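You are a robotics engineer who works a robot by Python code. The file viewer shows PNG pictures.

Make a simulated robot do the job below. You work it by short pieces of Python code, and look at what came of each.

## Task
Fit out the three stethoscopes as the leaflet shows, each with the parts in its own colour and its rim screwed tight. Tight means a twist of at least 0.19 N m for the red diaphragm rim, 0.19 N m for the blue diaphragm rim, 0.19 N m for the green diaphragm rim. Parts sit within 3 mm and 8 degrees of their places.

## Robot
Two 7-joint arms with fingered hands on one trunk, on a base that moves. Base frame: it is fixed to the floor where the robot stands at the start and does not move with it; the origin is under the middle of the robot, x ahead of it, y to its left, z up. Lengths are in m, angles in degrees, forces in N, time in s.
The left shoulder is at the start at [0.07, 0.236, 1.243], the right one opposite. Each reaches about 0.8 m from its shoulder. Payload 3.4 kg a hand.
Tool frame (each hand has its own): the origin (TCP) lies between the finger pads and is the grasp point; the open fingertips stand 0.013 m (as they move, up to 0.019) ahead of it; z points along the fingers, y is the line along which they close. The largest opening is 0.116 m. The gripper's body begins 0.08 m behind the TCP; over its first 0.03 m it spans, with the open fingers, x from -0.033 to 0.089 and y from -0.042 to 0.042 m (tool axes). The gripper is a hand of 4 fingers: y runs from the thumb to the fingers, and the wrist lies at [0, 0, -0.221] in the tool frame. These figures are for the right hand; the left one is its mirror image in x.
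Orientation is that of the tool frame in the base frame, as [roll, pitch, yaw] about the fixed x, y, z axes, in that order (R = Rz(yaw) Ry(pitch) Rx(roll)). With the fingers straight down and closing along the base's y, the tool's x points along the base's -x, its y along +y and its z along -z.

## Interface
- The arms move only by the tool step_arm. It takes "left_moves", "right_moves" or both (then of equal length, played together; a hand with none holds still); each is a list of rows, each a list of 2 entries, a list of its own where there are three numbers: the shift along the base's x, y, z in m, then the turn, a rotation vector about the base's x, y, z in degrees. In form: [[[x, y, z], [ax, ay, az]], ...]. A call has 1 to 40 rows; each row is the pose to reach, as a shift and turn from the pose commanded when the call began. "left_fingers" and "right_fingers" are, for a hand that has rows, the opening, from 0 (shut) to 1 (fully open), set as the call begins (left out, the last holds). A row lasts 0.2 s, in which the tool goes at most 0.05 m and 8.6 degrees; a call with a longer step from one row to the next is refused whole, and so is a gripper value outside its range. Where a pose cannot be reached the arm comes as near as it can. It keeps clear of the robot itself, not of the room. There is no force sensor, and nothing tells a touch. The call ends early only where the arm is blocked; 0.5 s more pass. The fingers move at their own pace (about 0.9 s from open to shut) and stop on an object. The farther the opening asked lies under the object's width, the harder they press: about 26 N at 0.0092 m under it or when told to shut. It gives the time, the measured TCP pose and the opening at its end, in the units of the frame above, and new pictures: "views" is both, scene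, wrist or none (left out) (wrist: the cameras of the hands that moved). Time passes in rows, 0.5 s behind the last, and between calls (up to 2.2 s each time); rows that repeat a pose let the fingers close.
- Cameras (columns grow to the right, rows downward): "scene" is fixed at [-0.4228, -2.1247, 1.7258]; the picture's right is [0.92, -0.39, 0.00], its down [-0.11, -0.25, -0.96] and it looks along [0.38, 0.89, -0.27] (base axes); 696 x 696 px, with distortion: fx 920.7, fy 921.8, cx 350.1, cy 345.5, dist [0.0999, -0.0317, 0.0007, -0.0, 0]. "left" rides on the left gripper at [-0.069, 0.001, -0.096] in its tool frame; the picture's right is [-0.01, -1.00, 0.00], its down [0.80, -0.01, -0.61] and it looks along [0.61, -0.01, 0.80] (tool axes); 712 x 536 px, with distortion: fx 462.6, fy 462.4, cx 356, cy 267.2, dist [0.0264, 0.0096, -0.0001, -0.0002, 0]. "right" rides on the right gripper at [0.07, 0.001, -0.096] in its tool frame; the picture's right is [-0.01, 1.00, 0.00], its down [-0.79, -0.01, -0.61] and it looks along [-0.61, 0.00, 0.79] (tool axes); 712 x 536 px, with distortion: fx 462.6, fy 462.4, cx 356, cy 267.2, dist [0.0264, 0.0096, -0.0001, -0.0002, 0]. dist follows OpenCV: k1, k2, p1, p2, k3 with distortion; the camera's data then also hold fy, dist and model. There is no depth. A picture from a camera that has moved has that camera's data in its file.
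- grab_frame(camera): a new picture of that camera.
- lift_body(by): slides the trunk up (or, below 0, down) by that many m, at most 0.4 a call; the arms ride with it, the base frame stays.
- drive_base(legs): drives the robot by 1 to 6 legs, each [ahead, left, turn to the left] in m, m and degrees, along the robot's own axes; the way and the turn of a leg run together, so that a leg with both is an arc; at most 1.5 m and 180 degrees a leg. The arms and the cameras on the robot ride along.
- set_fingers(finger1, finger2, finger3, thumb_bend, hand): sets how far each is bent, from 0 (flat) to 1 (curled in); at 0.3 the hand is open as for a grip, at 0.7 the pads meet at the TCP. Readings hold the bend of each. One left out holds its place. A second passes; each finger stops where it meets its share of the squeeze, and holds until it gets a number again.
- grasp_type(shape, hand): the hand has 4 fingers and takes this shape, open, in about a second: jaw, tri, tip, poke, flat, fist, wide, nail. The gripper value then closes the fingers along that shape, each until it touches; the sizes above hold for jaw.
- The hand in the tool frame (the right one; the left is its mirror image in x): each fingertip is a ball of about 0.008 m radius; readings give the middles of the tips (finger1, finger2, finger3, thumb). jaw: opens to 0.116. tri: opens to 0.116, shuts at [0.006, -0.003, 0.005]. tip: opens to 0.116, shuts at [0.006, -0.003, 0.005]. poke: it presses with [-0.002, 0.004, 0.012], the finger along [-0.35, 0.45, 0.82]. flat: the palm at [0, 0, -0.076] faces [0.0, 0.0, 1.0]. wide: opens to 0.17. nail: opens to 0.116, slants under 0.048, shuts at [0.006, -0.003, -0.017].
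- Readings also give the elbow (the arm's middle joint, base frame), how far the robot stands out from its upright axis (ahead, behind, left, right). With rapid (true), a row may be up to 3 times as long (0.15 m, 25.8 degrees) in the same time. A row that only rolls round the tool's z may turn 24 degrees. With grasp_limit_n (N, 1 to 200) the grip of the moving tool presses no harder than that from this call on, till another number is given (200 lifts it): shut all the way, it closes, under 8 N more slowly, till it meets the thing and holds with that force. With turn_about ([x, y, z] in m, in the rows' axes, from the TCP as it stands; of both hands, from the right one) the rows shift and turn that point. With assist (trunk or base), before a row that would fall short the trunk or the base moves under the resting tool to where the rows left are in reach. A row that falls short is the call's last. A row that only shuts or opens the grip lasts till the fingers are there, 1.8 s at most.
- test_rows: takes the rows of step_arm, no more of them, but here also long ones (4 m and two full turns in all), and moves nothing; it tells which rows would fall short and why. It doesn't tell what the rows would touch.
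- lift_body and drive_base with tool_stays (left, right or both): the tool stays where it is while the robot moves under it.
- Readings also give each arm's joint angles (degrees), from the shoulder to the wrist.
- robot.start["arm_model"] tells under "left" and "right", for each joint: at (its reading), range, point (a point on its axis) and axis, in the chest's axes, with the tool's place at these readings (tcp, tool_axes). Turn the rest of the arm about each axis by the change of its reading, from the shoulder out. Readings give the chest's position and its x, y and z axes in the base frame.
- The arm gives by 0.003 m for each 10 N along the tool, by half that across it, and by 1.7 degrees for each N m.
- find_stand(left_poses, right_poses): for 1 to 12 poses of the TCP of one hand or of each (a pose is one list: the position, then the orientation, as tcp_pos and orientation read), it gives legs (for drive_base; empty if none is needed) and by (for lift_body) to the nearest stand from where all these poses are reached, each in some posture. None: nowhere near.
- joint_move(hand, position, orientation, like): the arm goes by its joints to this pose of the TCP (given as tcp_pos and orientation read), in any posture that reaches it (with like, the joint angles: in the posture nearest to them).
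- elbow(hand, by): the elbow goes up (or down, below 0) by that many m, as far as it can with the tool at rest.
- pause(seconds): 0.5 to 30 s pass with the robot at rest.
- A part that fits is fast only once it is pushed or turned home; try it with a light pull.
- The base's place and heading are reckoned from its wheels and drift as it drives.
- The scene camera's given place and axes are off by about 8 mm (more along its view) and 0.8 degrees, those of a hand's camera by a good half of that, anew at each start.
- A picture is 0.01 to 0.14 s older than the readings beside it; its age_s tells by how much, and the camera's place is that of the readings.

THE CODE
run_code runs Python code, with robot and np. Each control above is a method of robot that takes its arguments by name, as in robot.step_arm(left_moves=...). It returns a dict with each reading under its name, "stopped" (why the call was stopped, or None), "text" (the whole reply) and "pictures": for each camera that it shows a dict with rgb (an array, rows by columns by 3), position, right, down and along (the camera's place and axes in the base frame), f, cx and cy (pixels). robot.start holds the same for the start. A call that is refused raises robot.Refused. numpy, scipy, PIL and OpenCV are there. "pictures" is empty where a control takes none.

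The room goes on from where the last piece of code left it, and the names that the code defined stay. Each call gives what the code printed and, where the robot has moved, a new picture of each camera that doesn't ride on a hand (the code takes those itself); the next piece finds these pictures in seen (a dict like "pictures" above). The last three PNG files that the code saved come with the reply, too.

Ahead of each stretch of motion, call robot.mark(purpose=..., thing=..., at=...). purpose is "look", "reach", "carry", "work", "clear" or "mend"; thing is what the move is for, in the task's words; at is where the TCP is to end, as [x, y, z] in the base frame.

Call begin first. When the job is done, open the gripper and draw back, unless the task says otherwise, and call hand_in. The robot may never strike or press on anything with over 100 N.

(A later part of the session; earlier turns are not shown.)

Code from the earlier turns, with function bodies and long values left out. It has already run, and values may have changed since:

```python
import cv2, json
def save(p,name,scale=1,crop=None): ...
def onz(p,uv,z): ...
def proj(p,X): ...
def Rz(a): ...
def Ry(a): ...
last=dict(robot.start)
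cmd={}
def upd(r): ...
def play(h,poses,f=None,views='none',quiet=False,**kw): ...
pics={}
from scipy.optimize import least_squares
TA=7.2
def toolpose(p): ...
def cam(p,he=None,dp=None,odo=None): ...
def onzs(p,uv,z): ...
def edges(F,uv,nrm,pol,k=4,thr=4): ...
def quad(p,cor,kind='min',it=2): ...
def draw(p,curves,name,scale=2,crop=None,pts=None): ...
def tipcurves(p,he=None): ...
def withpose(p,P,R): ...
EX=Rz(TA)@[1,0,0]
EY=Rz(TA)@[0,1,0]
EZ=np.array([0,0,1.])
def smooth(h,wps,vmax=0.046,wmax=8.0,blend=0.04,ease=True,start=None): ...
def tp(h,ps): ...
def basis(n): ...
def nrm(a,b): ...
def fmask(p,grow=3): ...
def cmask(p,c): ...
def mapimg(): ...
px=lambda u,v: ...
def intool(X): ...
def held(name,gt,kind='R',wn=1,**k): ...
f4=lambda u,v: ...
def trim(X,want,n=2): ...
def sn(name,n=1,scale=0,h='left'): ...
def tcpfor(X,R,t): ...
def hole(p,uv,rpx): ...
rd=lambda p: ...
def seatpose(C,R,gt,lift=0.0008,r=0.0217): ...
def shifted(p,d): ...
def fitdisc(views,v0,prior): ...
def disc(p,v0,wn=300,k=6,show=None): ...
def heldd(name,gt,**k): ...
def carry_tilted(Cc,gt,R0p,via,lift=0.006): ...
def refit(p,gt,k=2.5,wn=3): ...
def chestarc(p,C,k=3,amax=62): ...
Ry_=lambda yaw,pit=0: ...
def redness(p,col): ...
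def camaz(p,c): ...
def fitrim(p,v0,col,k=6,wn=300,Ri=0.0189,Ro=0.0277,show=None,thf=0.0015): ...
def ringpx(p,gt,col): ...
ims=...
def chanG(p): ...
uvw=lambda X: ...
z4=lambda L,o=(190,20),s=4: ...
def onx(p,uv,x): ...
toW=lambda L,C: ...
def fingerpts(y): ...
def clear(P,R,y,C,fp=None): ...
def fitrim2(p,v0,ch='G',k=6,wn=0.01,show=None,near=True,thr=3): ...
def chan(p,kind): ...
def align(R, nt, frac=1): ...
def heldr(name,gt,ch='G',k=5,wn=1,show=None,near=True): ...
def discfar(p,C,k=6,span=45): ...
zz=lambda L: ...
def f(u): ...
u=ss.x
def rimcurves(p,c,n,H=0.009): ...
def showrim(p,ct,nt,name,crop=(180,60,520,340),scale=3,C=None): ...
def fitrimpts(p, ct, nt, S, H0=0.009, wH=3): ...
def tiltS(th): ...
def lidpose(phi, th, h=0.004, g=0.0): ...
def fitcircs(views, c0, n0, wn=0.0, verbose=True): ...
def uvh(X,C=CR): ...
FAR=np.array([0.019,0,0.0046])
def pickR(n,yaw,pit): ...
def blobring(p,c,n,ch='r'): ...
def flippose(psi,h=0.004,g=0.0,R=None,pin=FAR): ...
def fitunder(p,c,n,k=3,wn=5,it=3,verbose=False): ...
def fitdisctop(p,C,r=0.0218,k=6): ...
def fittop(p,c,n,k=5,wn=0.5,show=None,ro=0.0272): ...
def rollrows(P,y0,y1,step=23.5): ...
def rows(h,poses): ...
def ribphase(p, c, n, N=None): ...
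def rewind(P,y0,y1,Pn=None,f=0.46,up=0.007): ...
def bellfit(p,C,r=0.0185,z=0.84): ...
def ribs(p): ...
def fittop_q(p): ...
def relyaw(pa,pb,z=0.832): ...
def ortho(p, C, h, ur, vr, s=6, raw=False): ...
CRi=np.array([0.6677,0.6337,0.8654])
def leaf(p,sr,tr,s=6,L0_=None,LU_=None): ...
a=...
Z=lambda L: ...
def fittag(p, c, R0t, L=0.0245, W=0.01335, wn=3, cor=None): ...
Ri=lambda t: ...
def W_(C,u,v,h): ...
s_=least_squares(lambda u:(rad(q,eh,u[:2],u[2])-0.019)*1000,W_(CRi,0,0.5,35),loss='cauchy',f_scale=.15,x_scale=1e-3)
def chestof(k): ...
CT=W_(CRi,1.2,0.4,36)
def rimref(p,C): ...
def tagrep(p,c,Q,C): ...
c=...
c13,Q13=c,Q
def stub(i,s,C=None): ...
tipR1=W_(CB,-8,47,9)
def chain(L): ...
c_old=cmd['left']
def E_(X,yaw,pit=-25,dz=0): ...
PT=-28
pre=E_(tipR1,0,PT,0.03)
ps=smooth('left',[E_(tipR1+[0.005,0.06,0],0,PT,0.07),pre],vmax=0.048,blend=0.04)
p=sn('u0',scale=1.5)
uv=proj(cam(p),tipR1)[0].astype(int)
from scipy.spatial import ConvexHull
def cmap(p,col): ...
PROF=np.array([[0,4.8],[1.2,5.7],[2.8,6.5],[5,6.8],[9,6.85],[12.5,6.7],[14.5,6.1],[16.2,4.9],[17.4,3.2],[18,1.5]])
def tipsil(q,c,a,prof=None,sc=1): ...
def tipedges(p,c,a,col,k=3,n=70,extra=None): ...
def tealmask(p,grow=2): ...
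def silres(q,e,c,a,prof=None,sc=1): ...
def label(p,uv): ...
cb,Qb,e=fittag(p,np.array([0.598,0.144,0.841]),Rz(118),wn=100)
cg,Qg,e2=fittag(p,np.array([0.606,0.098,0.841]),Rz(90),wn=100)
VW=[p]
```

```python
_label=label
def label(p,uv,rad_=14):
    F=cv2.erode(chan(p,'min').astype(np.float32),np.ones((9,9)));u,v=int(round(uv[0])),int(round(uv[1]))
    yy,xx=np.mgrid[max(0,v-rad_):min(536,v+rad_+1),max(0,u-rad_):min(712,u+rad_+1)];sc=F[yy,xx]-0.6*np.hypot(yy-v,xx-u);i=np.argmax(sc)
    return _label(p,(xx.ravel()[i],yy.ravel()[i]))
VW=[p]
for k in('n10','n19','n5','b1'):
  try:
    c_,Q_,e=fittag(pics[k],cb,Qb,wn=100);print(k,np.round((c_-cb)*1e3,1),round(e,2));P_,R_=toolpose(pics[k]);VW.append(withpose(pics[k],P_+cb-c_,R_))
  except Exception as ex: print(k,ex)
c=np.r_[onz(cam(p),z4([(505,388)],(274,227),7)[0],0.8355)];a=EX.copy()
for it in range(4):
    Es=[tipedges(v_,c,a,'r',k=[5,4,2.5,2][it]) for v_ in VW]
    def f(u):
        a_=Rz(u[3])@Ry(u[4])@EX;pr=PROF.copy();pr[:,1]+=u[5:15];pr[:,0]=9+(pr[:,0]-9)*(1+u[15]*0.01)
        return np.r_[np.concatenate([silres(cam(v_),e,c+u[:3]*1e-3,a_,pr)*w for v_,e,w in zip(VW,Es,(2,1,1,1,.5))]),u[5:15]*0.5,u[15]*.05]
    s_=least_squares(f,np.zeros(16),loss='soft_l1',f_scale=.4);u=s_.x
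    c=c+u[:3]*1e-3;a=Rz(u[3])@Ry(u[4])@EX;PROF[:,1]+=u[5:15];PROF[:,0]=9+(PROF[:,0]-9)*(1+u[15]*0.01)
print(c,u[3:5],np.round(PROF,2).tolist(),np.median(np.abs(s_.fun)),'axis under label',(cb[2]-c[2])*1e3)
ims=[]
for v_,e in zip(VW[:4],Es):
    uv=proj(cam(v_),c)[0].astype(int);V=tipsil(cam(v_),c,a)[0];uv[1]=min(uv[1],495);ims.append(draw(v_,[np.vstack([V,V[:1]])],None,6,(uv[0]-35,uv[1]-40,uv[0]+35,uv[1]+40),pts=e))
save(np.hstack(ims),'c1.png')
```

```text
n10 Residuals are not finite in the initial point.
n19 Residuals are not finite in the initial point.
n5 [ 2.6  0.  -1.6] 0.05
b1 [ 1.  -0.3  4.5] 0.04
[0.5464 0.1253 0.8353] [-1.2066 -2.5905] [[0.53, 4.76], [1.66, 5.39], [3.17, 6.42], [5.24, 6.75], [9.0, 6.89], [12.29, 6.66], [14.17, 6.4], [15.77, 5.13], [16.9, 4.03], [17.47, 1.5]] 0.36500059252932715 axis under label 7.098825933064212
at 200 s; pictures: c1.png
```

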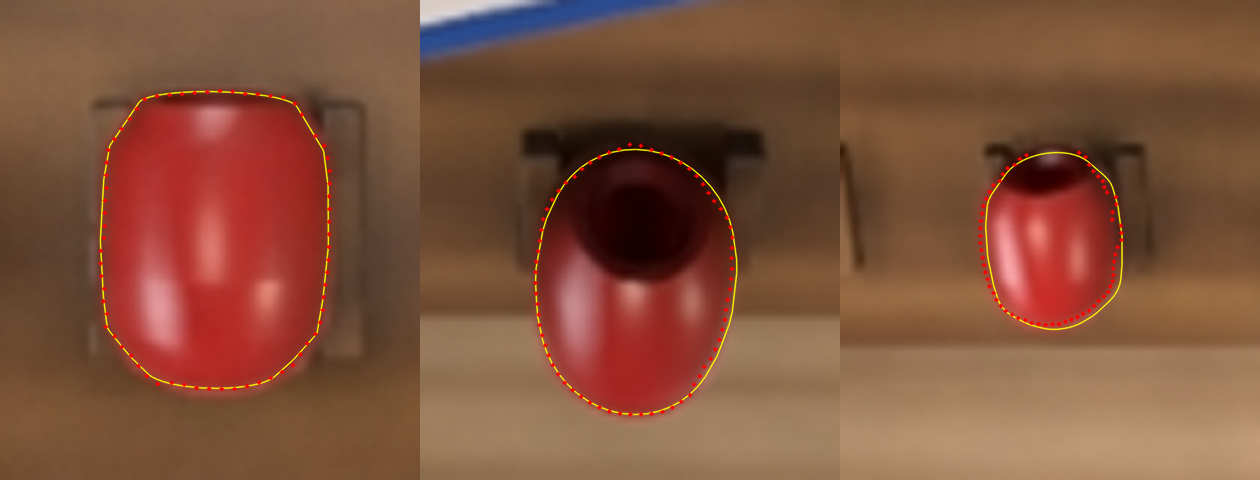

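```python
PROF=np.array([[0.5,4.76],[1.66,5.55],[3.17,6.42],[5.24,6.78],[9.0,6.87],[12.29,6.7],[14.17,6.3],[15.77,5.25],[16.9,3.9],[17.6,1.5]])
def fittip(p,c,a,col,k=4,wz=0.0,wp=0.05,show=None,it=3):
    c=np.array(c,float);a=np.array(a,float);q=cam(p);c0=c.copy();a0=a.copy();side=np.cross(EZ,a0);side/=np.linalg.norm(side);up=np.cross(a0,side);u=np.zeros(5)
    un=lambda u:(c0+u[:3]*1e-3,(lambda x:x/np.linalg.norm(x))(a0+side*np.radians(u[3])+up*np.radians(u[4])))
    for i in range(it):
        e=tipedges(p,*un(u),col,k=k);k=max(2,k*.6)
        s_=least_squares(lambda u:np.r_[silres(q,e,*un(u)),u[2]*wz,u[4]*wp],u,loss='soft_l1',f_scale=.3);u=s_.x
    c,a=un(u)
    if show:
        uv=proj(q,c)[0].astype(int);V=tipsil(q,c,a)[0];draw(p,[np.vstack([V,V[:1]])]+tipcurves(p),show,5,(uv[0]-115,max(0,uv[1]-90),uv[0]+115,uv[1]+70),pts=e)
    return c,a,np.round([np.median(np.abs(s_.fun)),len(e)],2)
azel=lambda a:np.round([np.degrees(np.arctan2(a@EY,a@EX)),np.degrees(np.arcsin(a[2]))],1)
c,a,e=fittip(p,c,EX,'r');print(c,azel(a),e)
P,R=cmd['left']
Xg=np.r_[c[:2],0.8353+0.0005]-EX*0.0004
Pk=tcpfor(Xg,R,FAR)
r=play('left',[(Pk+[0,0,d],R) for d in(0.022,0.011,0.003,0,0)],0.15)
p=sn('u1');print(p['tips'])
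c1,a1,e=fittip(p,c,a,'r',show='c1.png');print(c1,azel(a1),e,intool(c1)*1e3,(P+0)[:0],(cmd['left'][0]+R@FAR-c1)@np.c_[EX,EY,EZ]*1e3)
```

```text
[0.5464 0.1252 0.8357] [-1.9  1.6] [ 0.16 70.  ]
left t=201.3 pos [0.5569 0.1276 0.8499] rpy [-179.8, 27.9, -172.7] err mm [-3.6  0.6  1.1] deg [-0.19  0.08  0.01] w 0.017 q [54.2, 46.7, -111.3, 115.1, -164.1, 76.2, 32.9] elb [0.5058, 0.3719, 1.2069] stopped None
[[-0.0186  0.0168  0.0041]
 [ 0.0192  0.0157  0.0034]
 [ 0.0191 -0.0151  0.0036]
 [-0.0185 -0.0176  0.0055]]
[0.5472 0.125  0.832 ] [-3.4  3.4] [ 0.19 70.  ] [19.752  -0.3254  8.5045] [] [-1.1691  0.3254  3.8005]
at 201 s; pictures: scene, c1.png
```

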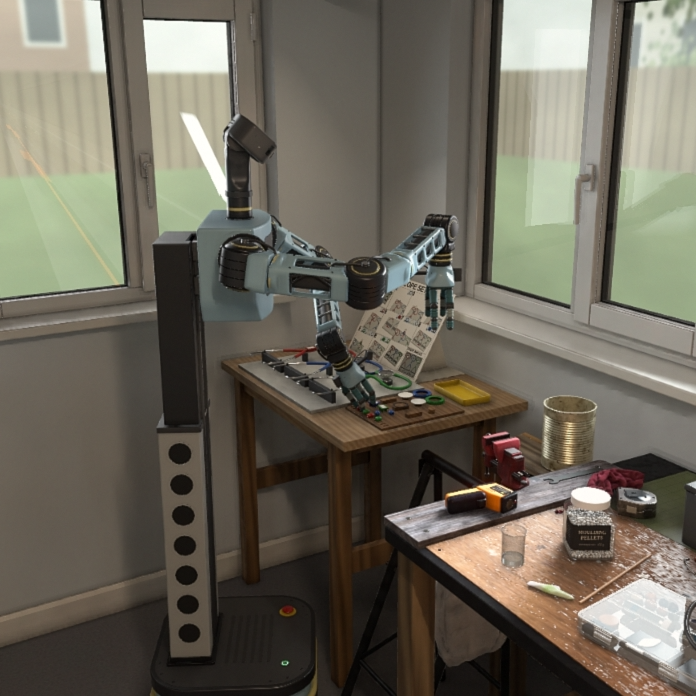

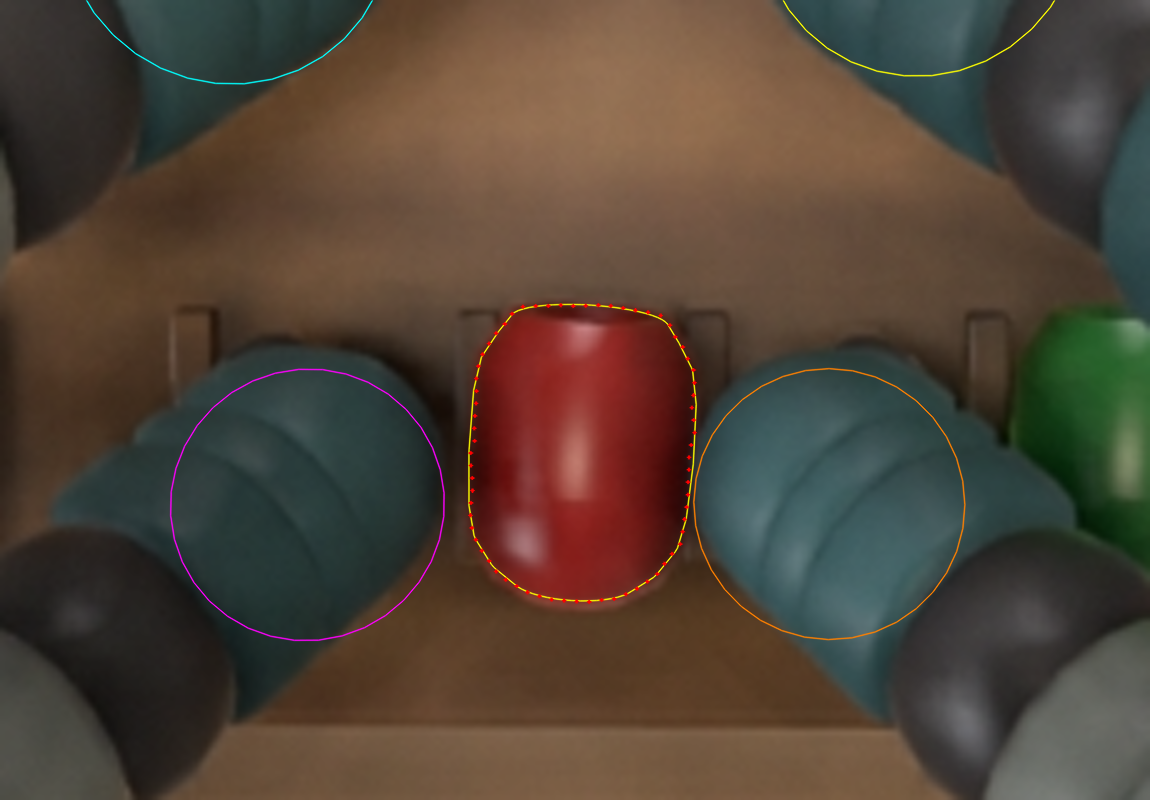

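```python
save(p,'c1.png',1.5)
for c_,Q_ in((cb,Qb),(cg,Qg)):
    try:
        x,_,e=fittag(p,c_,Q_,wn=100);print(np.round((x-c_)*1e3,2),e)
    except Exception as ex: print(ex)
for z in(0.828,0.830,0.832):
    A0=onzs(cam(pics['u0']),z4([(48,222),(652,228),(985,230)],(274,227),7),z);o=proj(cam(p),c1)[0].astype(int)-[115,90]
    A1=onzs(cam(p),z4([(193,311),(710,314),(988,316)],o,5),z);print(z,np.linalg.norm(A0[0]-A0[2]),np.linalg.norm(A1[0]-A1[2]),np.round((A1-A0).mean(0)*1e3,2))
```

```text
[ 0.98 -0.14 -0.72] 2.184721854000565
[ 1.34 -0.13 -2.49] 0.0992999330605438
0.828 0.05025376743713518 0.04950752431039041 [ 1.61 -0.13  0.  ]
0.83 0.04967011847258086 0.04881270845672852 [ 1.64 -0.13  0.  ]
0.832 0.04908646950802657 0.0481178926030666 [ 1.67 -0.12  0.  ]
at 201 s; pictures: c1.png
```

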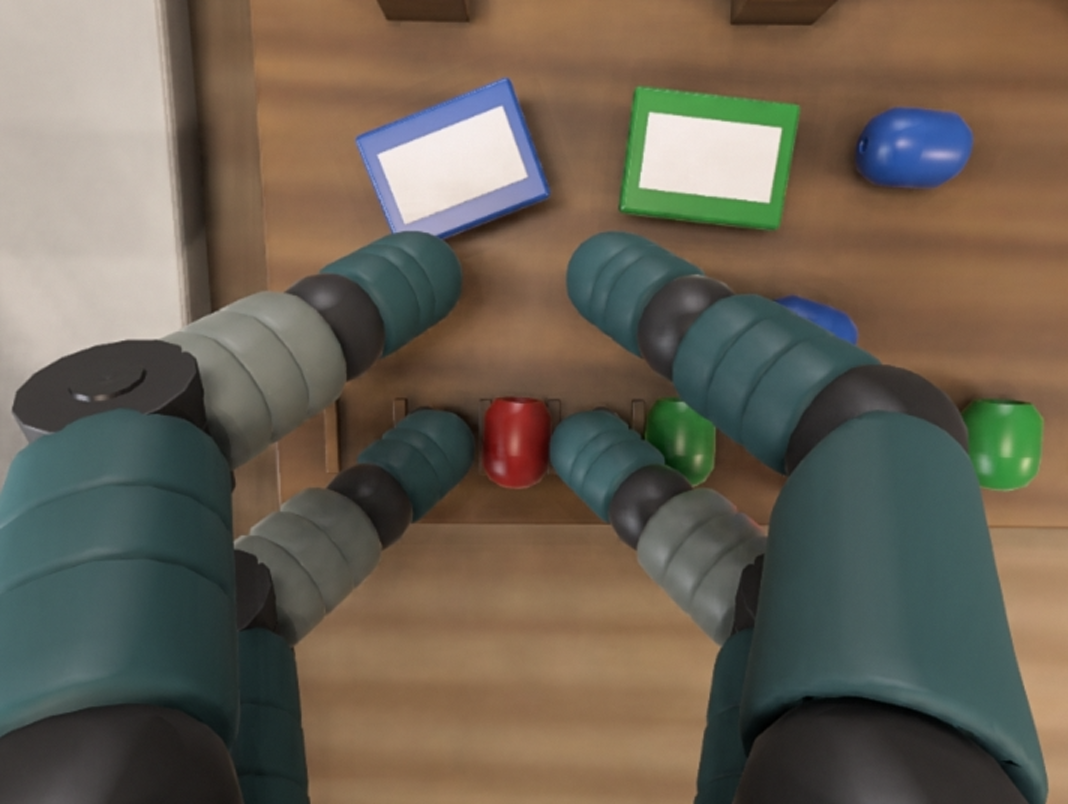

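```python
P,R=cmd['left']
r=play('left',[(P,R)]*2,0.085,grasp_limit_n=3)
p=sn('u2');print(np.round(p['tips']*1e3,1).tolist())
c2,a2,e=fittip(p,c1,a1,'r');print(np.round(intool(c2)*1e3,2),azel(a2),e)
robot.mark(purpose='carry',thing='red ear tip',at=E_(stub(0,1),90,PT)[0].round(4).tolist())
r=play('left',[(P+[0,0,0.006],R),(P+[0,0,0.013],R)])
p=sn('u3');print(np.round(p['tips']*1e3,1).tolist())
c3,a3,e=fittip(p,c2+[0,0,0.011],a2,'r',show='c1.png');print(np.round(intool(c3)*1e3,2),azel(a3),e)
```

```text
left t=202.0 pos [0.5573 0.1266 0.8511] rpy [-179.7, 27.9, -172.7] err mm [-3.2 -0.4  2.3] deg [-0.28  0.07 -0.04] w 0.0124 q [54.2, 46.7, -111.3, 115.1, -164.1, 76.1, 33.0] elb [0.5058, 0.3719, 1.2069] stopped None
[[-18.8, 10.1, 2.6], [18.9, 13.3, 4.2], [19.1, -13.3, 3.9], [-19.4, -11.9, 4.2]]
[19.94 -0.04  8.42] [-2.8  3.6] [ 0.11 50.  ]
left t=202.9 pos [0.5562 0.1271 0.8615] rpy [-179.8, 27.9, -172.9] err mm [-4.3  0.1 -0.3] deg [-0.19  0.08 -0.19] w 0.0121 q [55.0, 47.7, -110.8, 117.3, -163.2, 77.5, 32.2] elb [0.5079, 0.3751, 1.2104] stopped None
[[-18.8, 10.1, 2.6], [18.9, 13.3, 4.2], [19.1, -13.3, 3.9], [-19.4, -11.9, 4.2]]
[20.55  0.09  8.99] [-3.1  3.8] [ 0.17 49.  ]
at 203 s; pictures: scene, c1.png
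```

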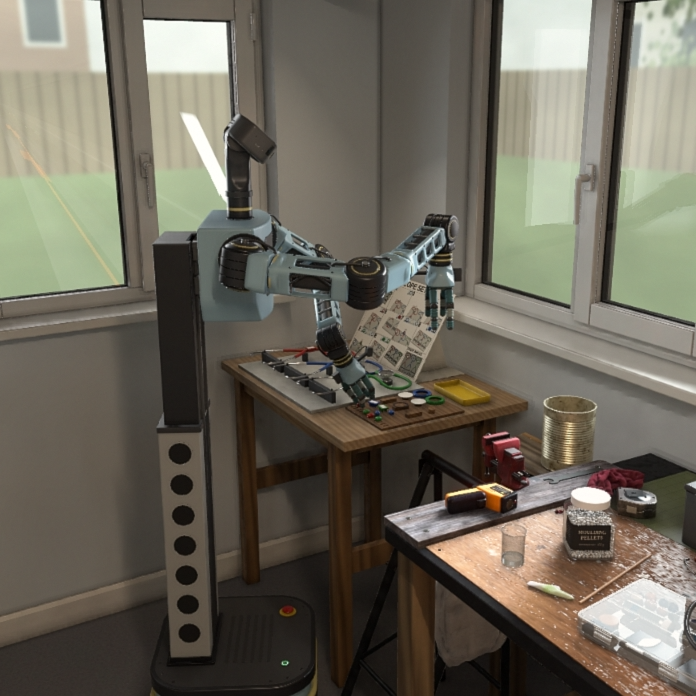

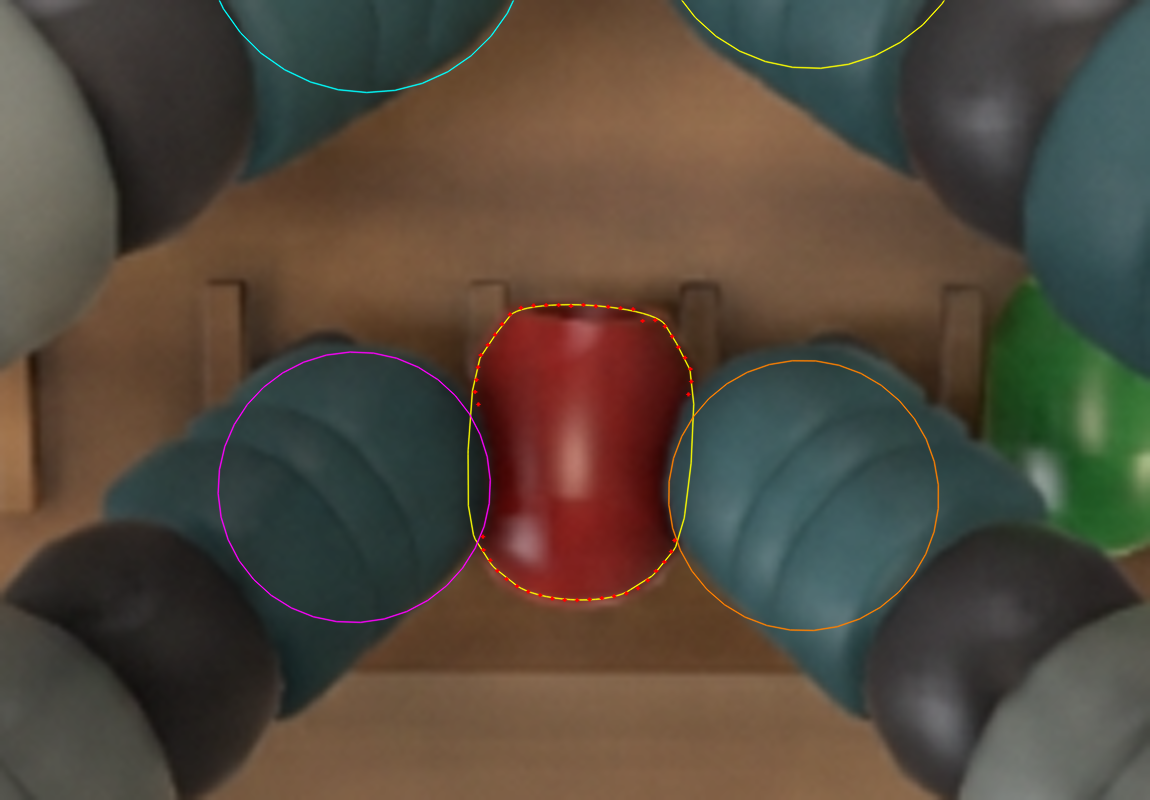

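```python
r=upd(robot.pause(seconds=1.2))
p=sn('u4',3);print(np.round(p['tips']*1e3,1).tolist(),last['time_s'])
c4,a4,e=fittip(p,c3,a3,'r');print(np.round(intool(c4)*1e3,2),azel(a4),e)
def sub(prof):
    t=(prof[:3].mean()+prof[-3:].mean())/2;s=np.sign(prof-t);i=np.nonzero(s[:-1]!=s[1:])[0][0];return i+(t-prof[i])/(prof[i+1]-prof[i])
for k in('u1','u2','u3','u4'):
    G=cmap(pics[k],'r');col=G[:,340:348].mean(1);a_=258+sub(col[258:274]);b_=316+sub(col[316:332])
    row=G[275:278].mean(0);print(k,round(a_,2),round(b_,2),round(b_-a_,2))
save(np.hstack([pics[k]['rgb'][250:340,300:390] for k in('u2','u3','u4')]),'c1.png',6)
```

```text
[[-18.8, 10.1, 2.6], [18.9, 13.3, 4.2], [19.1, -13.3, 3.9], [-19.4, -11.9, 4.2]] 204.1
[20.56  0.1   9.01] [-2.9  4.8] [ 0.16 49.  ]
u1 264.09 323.87 59.78
u2 265.01 324.37 59.36
u3 265.4 324.49 59.09
u4 265.42 324.45 59.03
at 204 s; pictures: scene, c1.png
```

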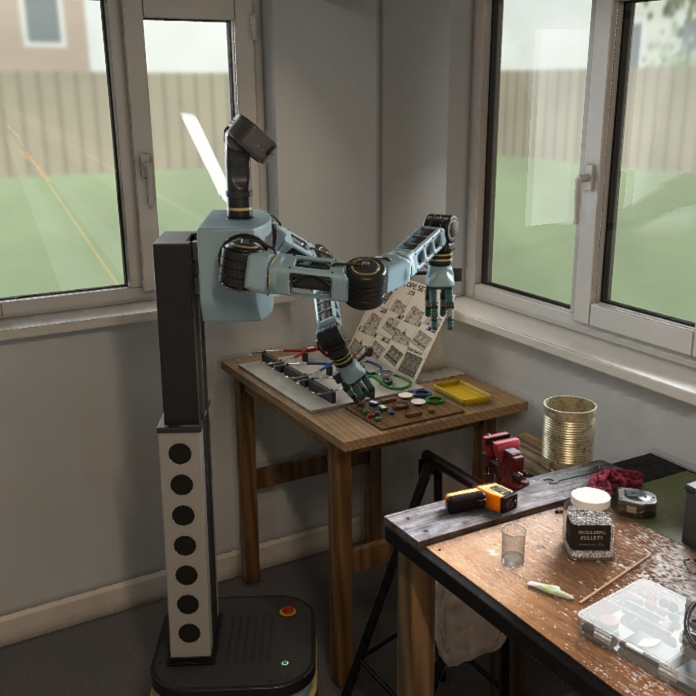

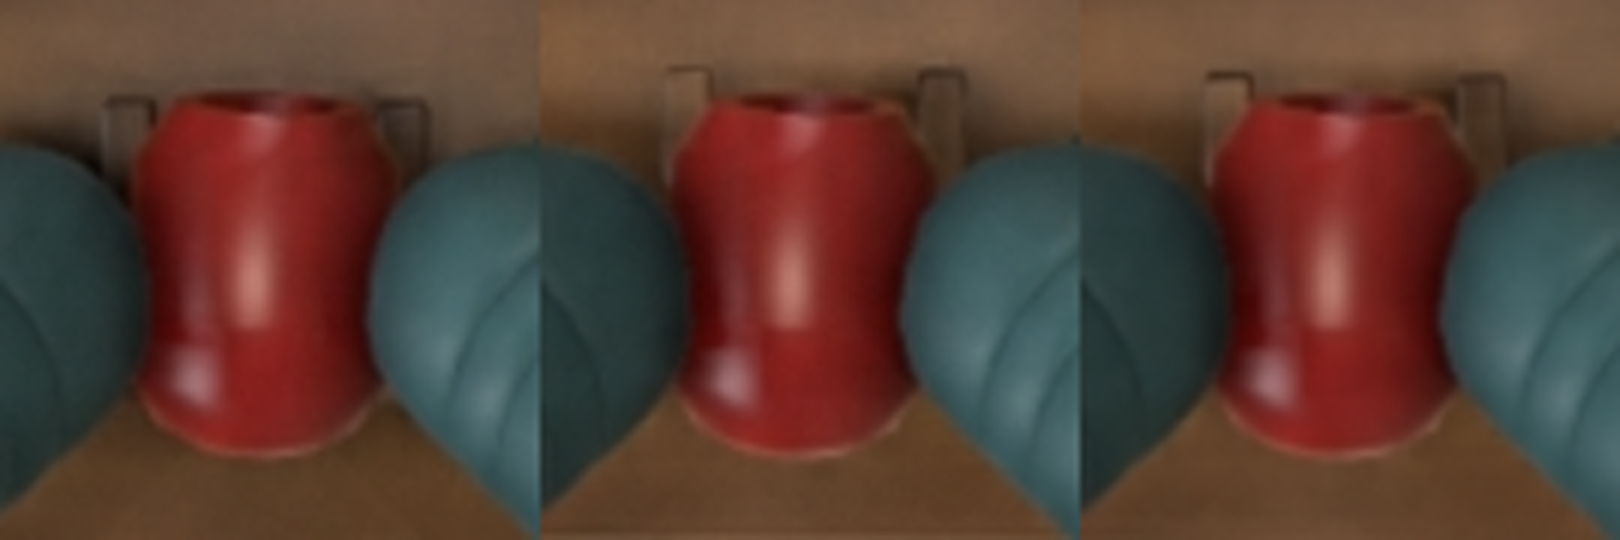

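```python
P,R=cmd['left'];tt=intool(c4);at=R.T@(Rz(-3)@EX)
def T_(X,yaw,pit,t=None): 
    R_=Ry_(yaw,pit);return (np.array(X)-R_@(tt if t is None else t),R_)
Xs=stub(0,1)
goal=T_(Xs-EY*0.018+[0,0,0.006],93,PT)
ps=smooth('left',[T_([0.540,0.145,0.90],8,PT),T_(Xs-EY*0.04+[0,0,0.036],88,PT),goal],vmax=0.046,blend=0.03)
t=tp('left',ps);print(len(ps),t)
if t.startswith('every'):
    r=play('left',ps+[ps[-1]])
    p=sn('u5',2,scale=1.5);print(np.round(p['tips']*1e3,1).tolist())
```

```text
14 left hand would fall short: row 7 (row 7: joint 3, 5 at its end (1 is at the shoulder); short by 0.013 m and 2.0 degrees; another posture of the arm reaches the last pose; with assist the robot looks for a place from which the rows are in reach)
at 204 s; pictures: scene
```

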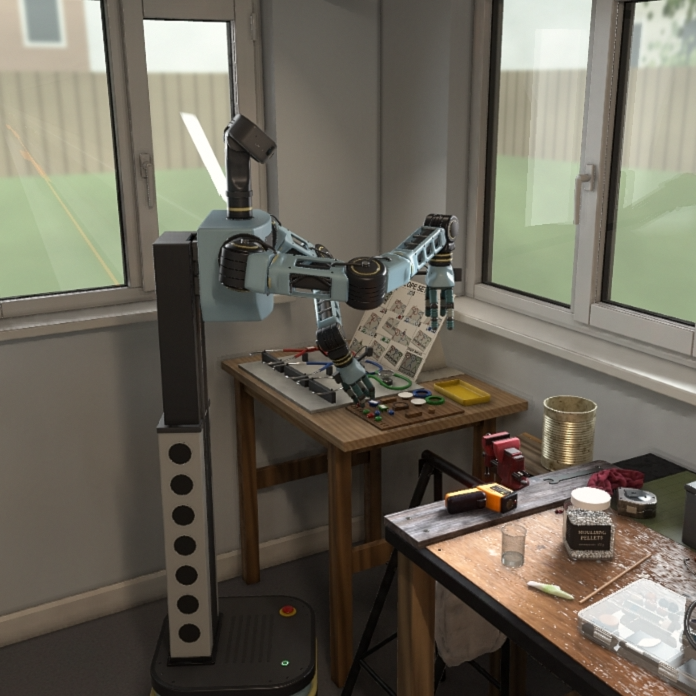

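```python
for via,yv in(([0.53,0.36,0.905],65),([0.55,0.36,0.905],70),([0.57,0.38,0.905],75)):
    ps=smooth('left',[T_([0.545,0.145,0.90],12,PT),T_(via,yv,PT),T_(Xs-EY*0.04+EX*0.015+[0,0,0.036],90,PT),goal],vmax=0.046,blend=0.04)
    t=tp('left',ps);print(len(ps),t)
    if t.startswith('every'): break
if t.startswith('every'):
    r=play('left',ps+[ps[-1]])
    p=sn('u5',2,scale=1.5);print(np.round(p['tips']*1e3,1).tolist())
```

```text
16 every row is in reach
left t=208.0 pos [0.3837 0.6328 0.8886] rpy [-179.9, 27.8, -79.9] err mm [-1.5  2.1 -0.4] deg [-0.18 -0.12 -0.15] w 0.012 q [45.4, 112.8, -122.0, 109.1, -142.5, 37.5, 68.0] elb [0.317, 0.5306, 1.3809] stopped None
[[-18.8, 10.1, 2.6], [18.9, 13.3, 4.2], [19.1, -13.3, 3.9], [-18.6, -11.3, 4.6]]
at 208 s; pictures: scene, u5.png
```

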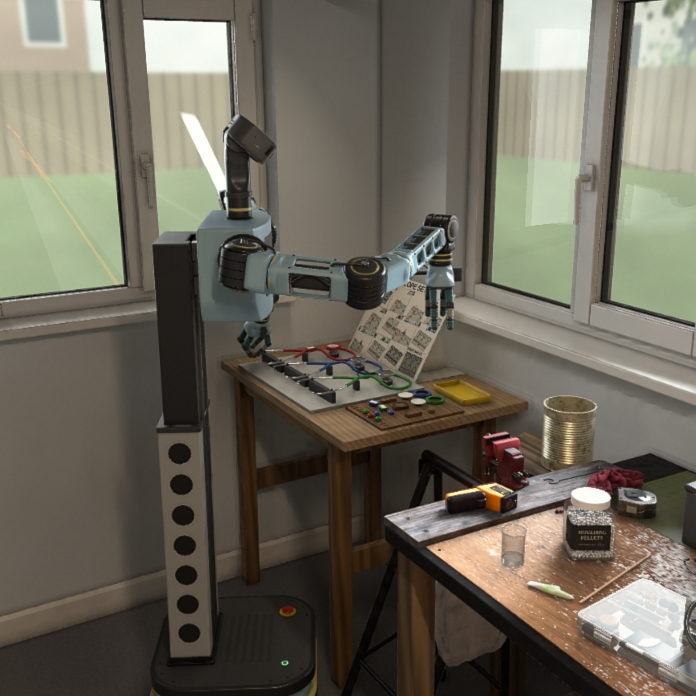

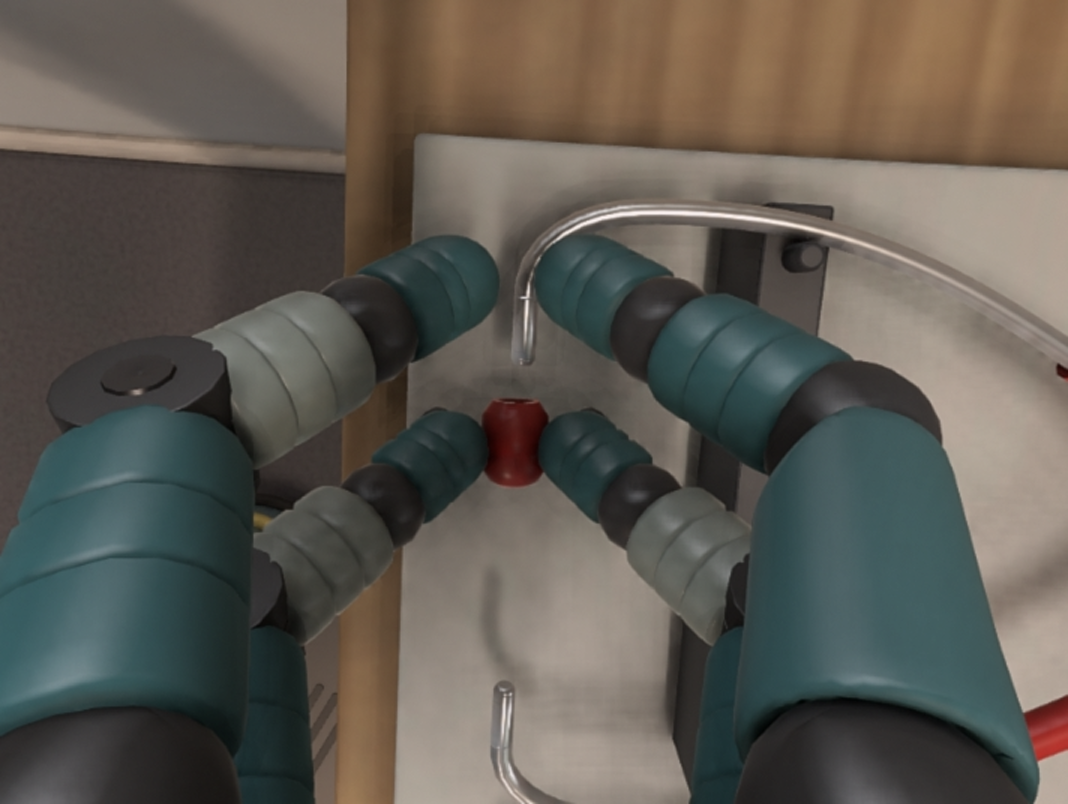

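```python
c13,Q13,_=fittag(pics['t13'],c13,Q13,wn=100)
C13=c13+EX*0.0838-[0,0,0.0085]
CG4=CRi-EY*0.3334+EY*0.002
a_=ortho(pics['t13'],C13,36,(-190,-150),(-55,55),14);b_=ortho(pics['a4'],CG4,36,(-190,-150),(-55,55),14)
save(np.vstack([a_,b_]),'c1.png')
a_=ortho(pics['a4'],CG4,36,(-292,-262),(-80,80),10);b_=ortho(p,CRi,36,(-292,-262),(-80,80),10)
save(np.vstack([a_,b_]),'c2.png')
save(p,'c3.png',6,(290,150,400,340))
print(uvh(cam(pics['a4'])['position'],CG4),uvh(cam(pics['t13'])['position'],C13),uvh(cam(p)['position'],CRi))
```

```text
Traceback (most recent call last):
  File "code179", line 1, in <module>
    c13,Q13,_=fittag(pics['t13'],c13,Q13,wn=100)
              ~~~~~~^^^^^^^^^^^^^^^^^^^^^^^^^^^^
  File "code148", line 10, in fittag
    s=least_squares(f,np.zeros(6),x_scale=[1e-3]*3+[.01]*3);Q=Rot.from_rotvec(s.x[3:]).as_matrix()@R0t
ValueError: Residuals are not finite in the initial point.
at 208 s; pictures: none, as the robot has not moved
```

```python
def label(p,uv,rad_=14):
    im=p['rgb'].astype(float);u,v=int(round(uv[0])),int(round(uv[1]));w=im[v-3:v+4,u-3:u+4]
    if ((w.max(2)-w.min(2))/(w.max(2)+1)).max()<0.3: return _label(p,uv)
    F=cv2.erode(chan(p,'min').astype(np.float32),np.ones((9,9)))
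    yy,xx=np.mgrid[max(0,v-rad_):min(536,v+rad_+1),max(0,u-rad_):min(712,u+rad_+1)];sc=F[yy,xx]-2*np.hypot(yy-v,xx-u);i=np.argmax(sc)
    return _label(p,(xx.ravel()[i],yy.ravel()[i]))
print(c13,proj(cam(pics['t13']),c13))
c13,Q13,_=fittag(pics['t13'],W_(CT,-84,-1,46),Rz(TA),wn=100)
C13=c13+EX*0.0838-[0,0,0.0085]
CG4=CRi-EY*0.3334+EY*0.002
a_=ortho(pics['t13'],C13,36,(-190,-150),(-55,55),14);b_=ortho(pics['a4'],CG4,36,(-190,-150),(-55,55),14)
save(np.vstack([a_,b_]),'c1.png')
a_=ortho(pics['a4'],CG4,36,(-292,-262),(-80,80),10);b_=ortho(p,CRi,36,(-292,-262),(-80,80),10)
save(np.vstack([a_,b_]),'c2.png')
save(p,'c3.png',6,(290,150,400,340))
print(uvh(cam(pics['a4'])['position'],CG4),uvh(cam(pics['t13'])['position'],C13),uvh(cam(p)['position'],CRi))
```

```text
[0.5854 0.6228 0.8763] [[344.756  285.9771]]
[-217.1  -46.9  365.1] [-35.   -2.9 184.4] [-278.6   49.4  181.3]
at 208 s; pictures: c1.png, c2.png, c3.png
```

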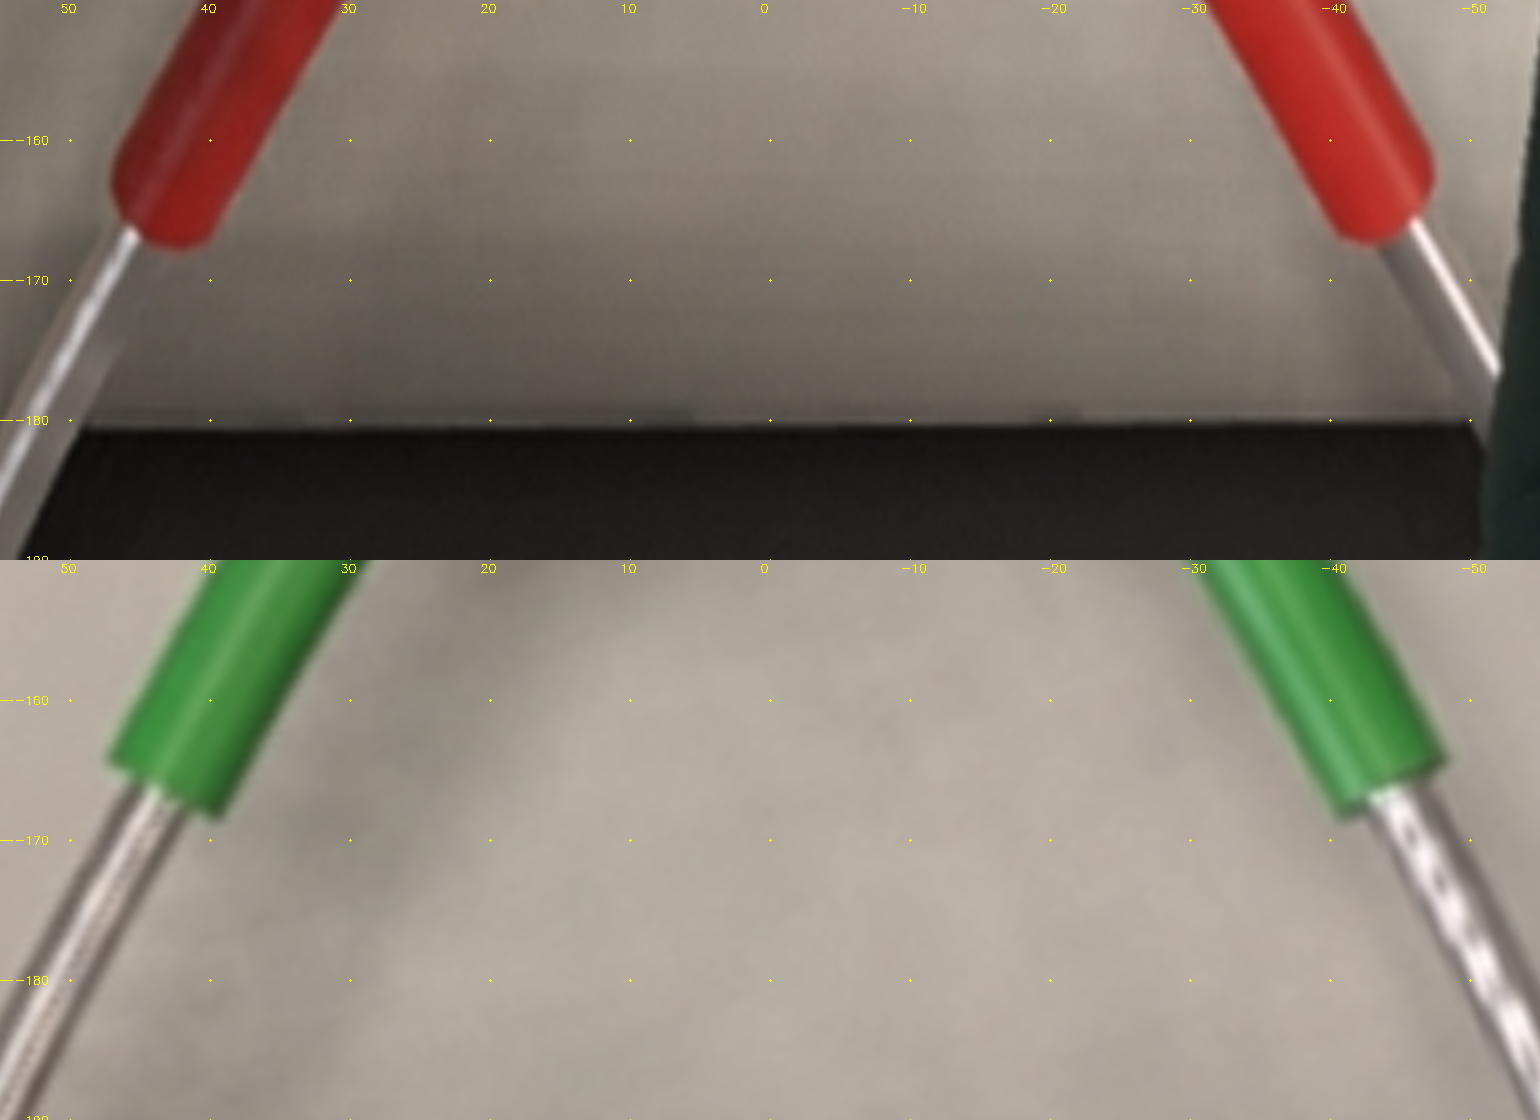

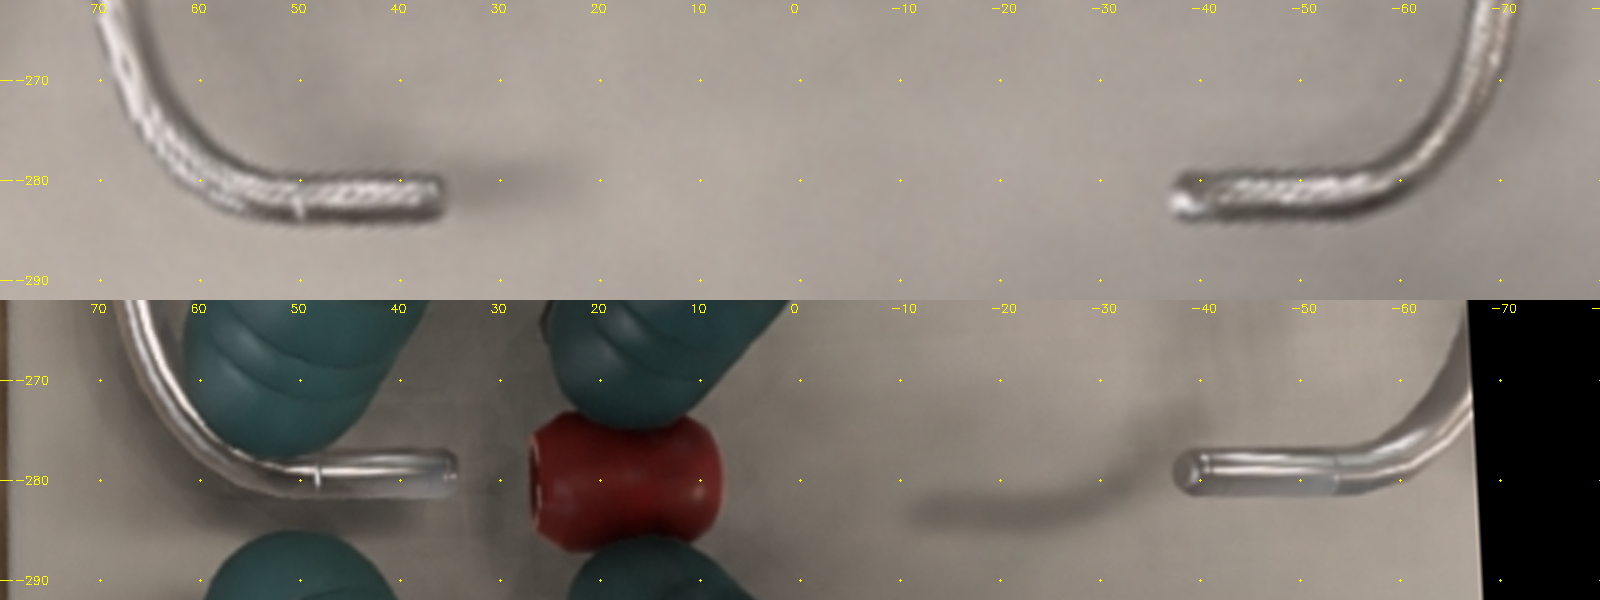

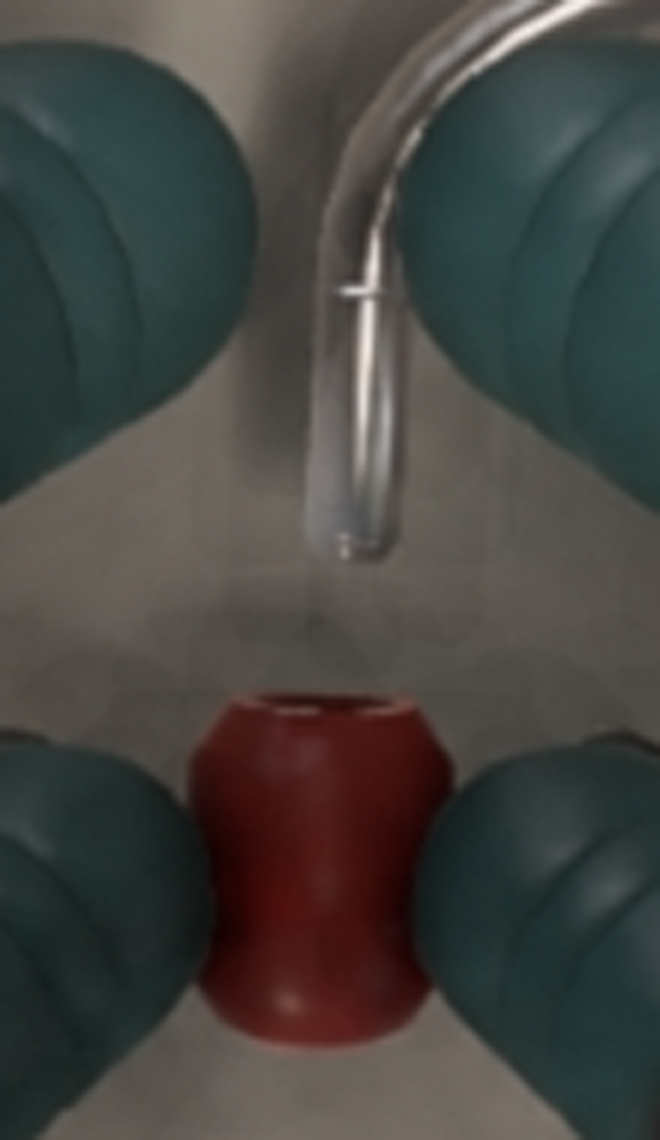

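```python
P,R=cmd['left']
c5,a5,e=fittip(p,P+R@tt,R@at,'r',wp=1);print(np.round(intool(c5)*1e3,2),azel(a5),e,uvh(c5,CRi))
G=cmap(p,'r');col=G[:,340:348].mean(1);print(316+sub(col[316:332])-258-sub(col[258:274]))
P1=P+EX*0.0009+EY*0.0048-[0,0,0.0065]
r=play('left',[(P+(P1-P)*[.4,.4,.8],R),(P1,R),(P1,R)])
p=sn('u6',2)
c6,a6,e=fittip(p,c5+P1-P,a5,'r',wp=1);print(np.round(intool(c6)*1e3,2),azel(a6),e,uvh(c6,CRi))
save(np.vstack([ortho(pics[k],CRi,36,(-292,-262),(-80,80),10) for k in('u5','u6')]),'c2.png')
save(p,'c3.png',6,(290,150,400,340))
```

```text
[20.97  0.02  9.71] [91.4  0.1] [ 0.17 47.  ] [-279.9   18.5   41.2]
58.03773373365402
left t=208.9 pos [0.3855 0.6367 0.8828] rpy [-179.9, 27.8, -79.9] err mm [-0.   1.1  0.3] deg [-0.18 -0.12 -0.15] w 0.012 q [45.6, 111.1, -123.1, 107.2, -142.8, 36.5, 68.9] elb [0.3215, 0.5293, 1.3771] stopped None
[21.08  0.03  9.83] [91.3  0.3] [ 0.27 47.  ] [-279.    23.2   34.5]
at 209 s; pictures: scene, c2.png, c3.png
```

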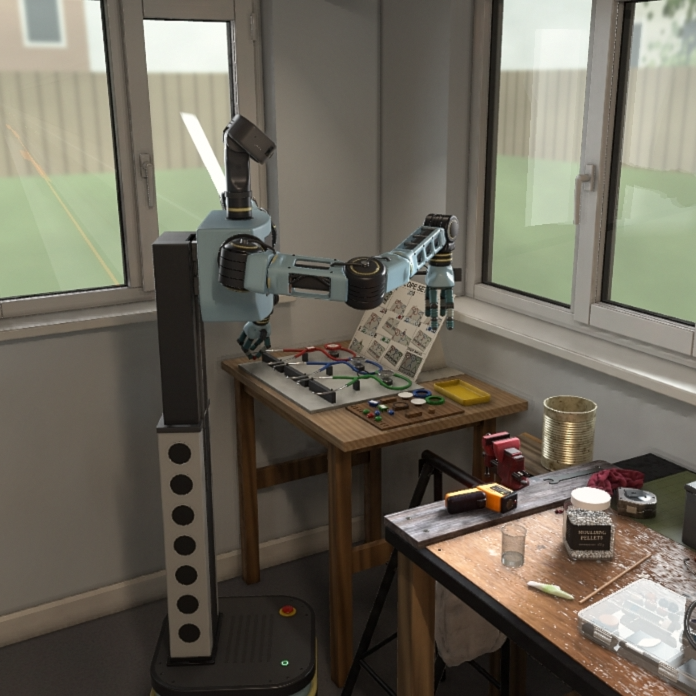

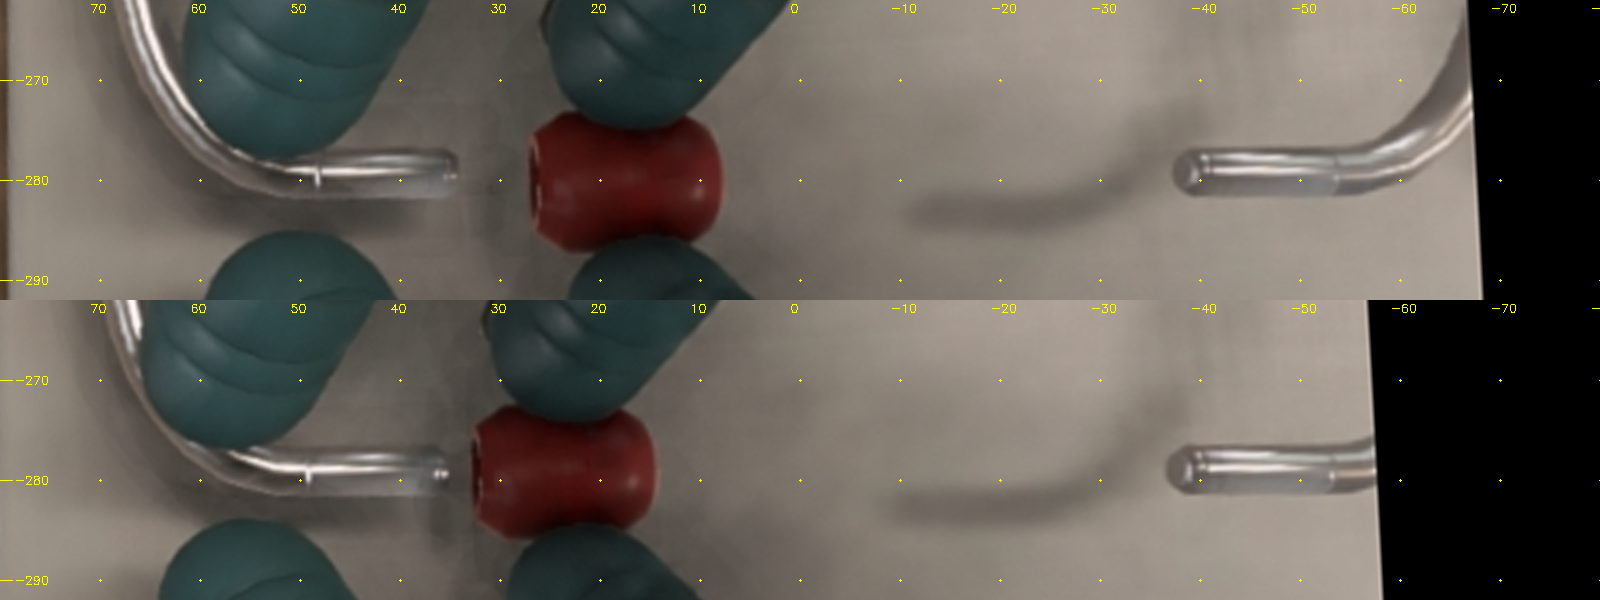

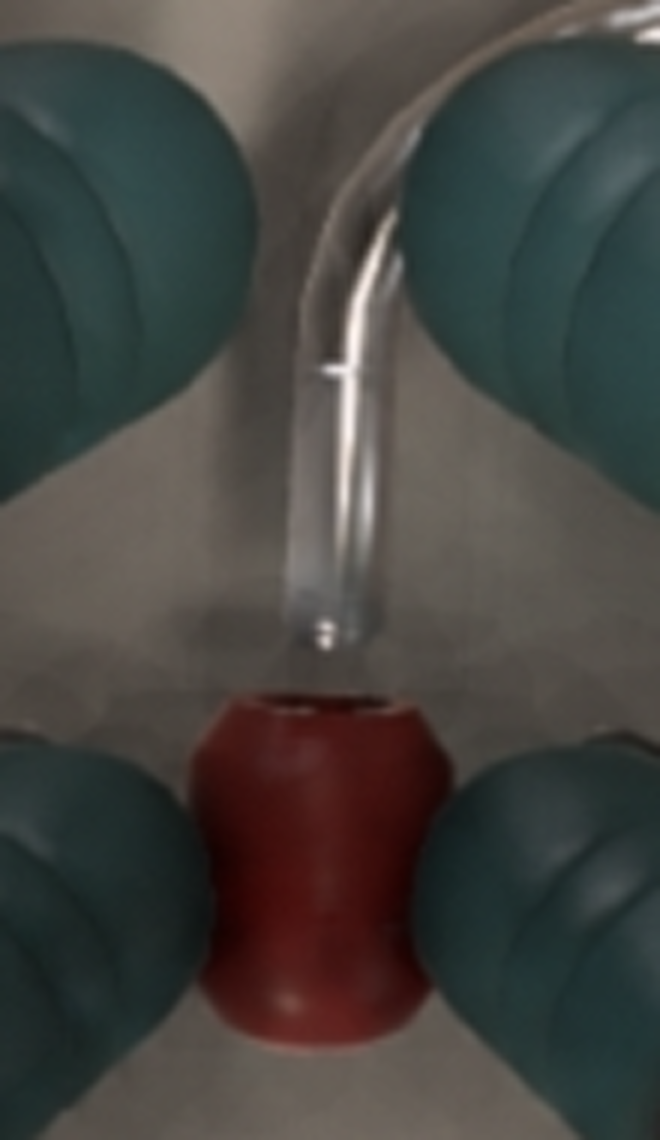

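```python
P,R=cmd['left']
P1=P+[0,0,0.0012]-EX*0.0001
robot.mark(purpose='work',thing='red ear tip',at=(P1+EY*0.012).round(4).tolist())
r=play('left',[(P1+EY*d,R) for d in(0.001,0.004,0.007,0.007)])
p=sn('u7',2)
c7,a7,e=fittip(p,c6+cmd['left'][0]-P,a6,'r',wp=0.3);print(np.round(intool(c7)*1e3,2),azel(a7),e,uvh(c7,CRi))
save(np.vstack([ortho(pics[k],CRi,36,(-292,-262),(-80,80),10) for k in('u6','u7')]),'c2.png')
save(p,'c3.png',6,(290,150,400,340))
```

```text
left t=209.9 pos [0.3832 0.6426 0.884 ] rpy [-179.9, 27.8, -80.0] err mm [-1.3  0.1  0.3] deg [-0.18 -0.12 -0.25] w 0.0099 q [45.3, 111.3, -123.1, 106.3, -142.2, 35.4, 68.2] elb [0.3234, 0.5321, 1.3764] stopped None
[25.54 -0.1  13.02] [91.4  3.4] [ 0.34 53.  ] [-278.9   27.8   30.8]
at 210 s; pictures: scene, c2.png, c3.png
```

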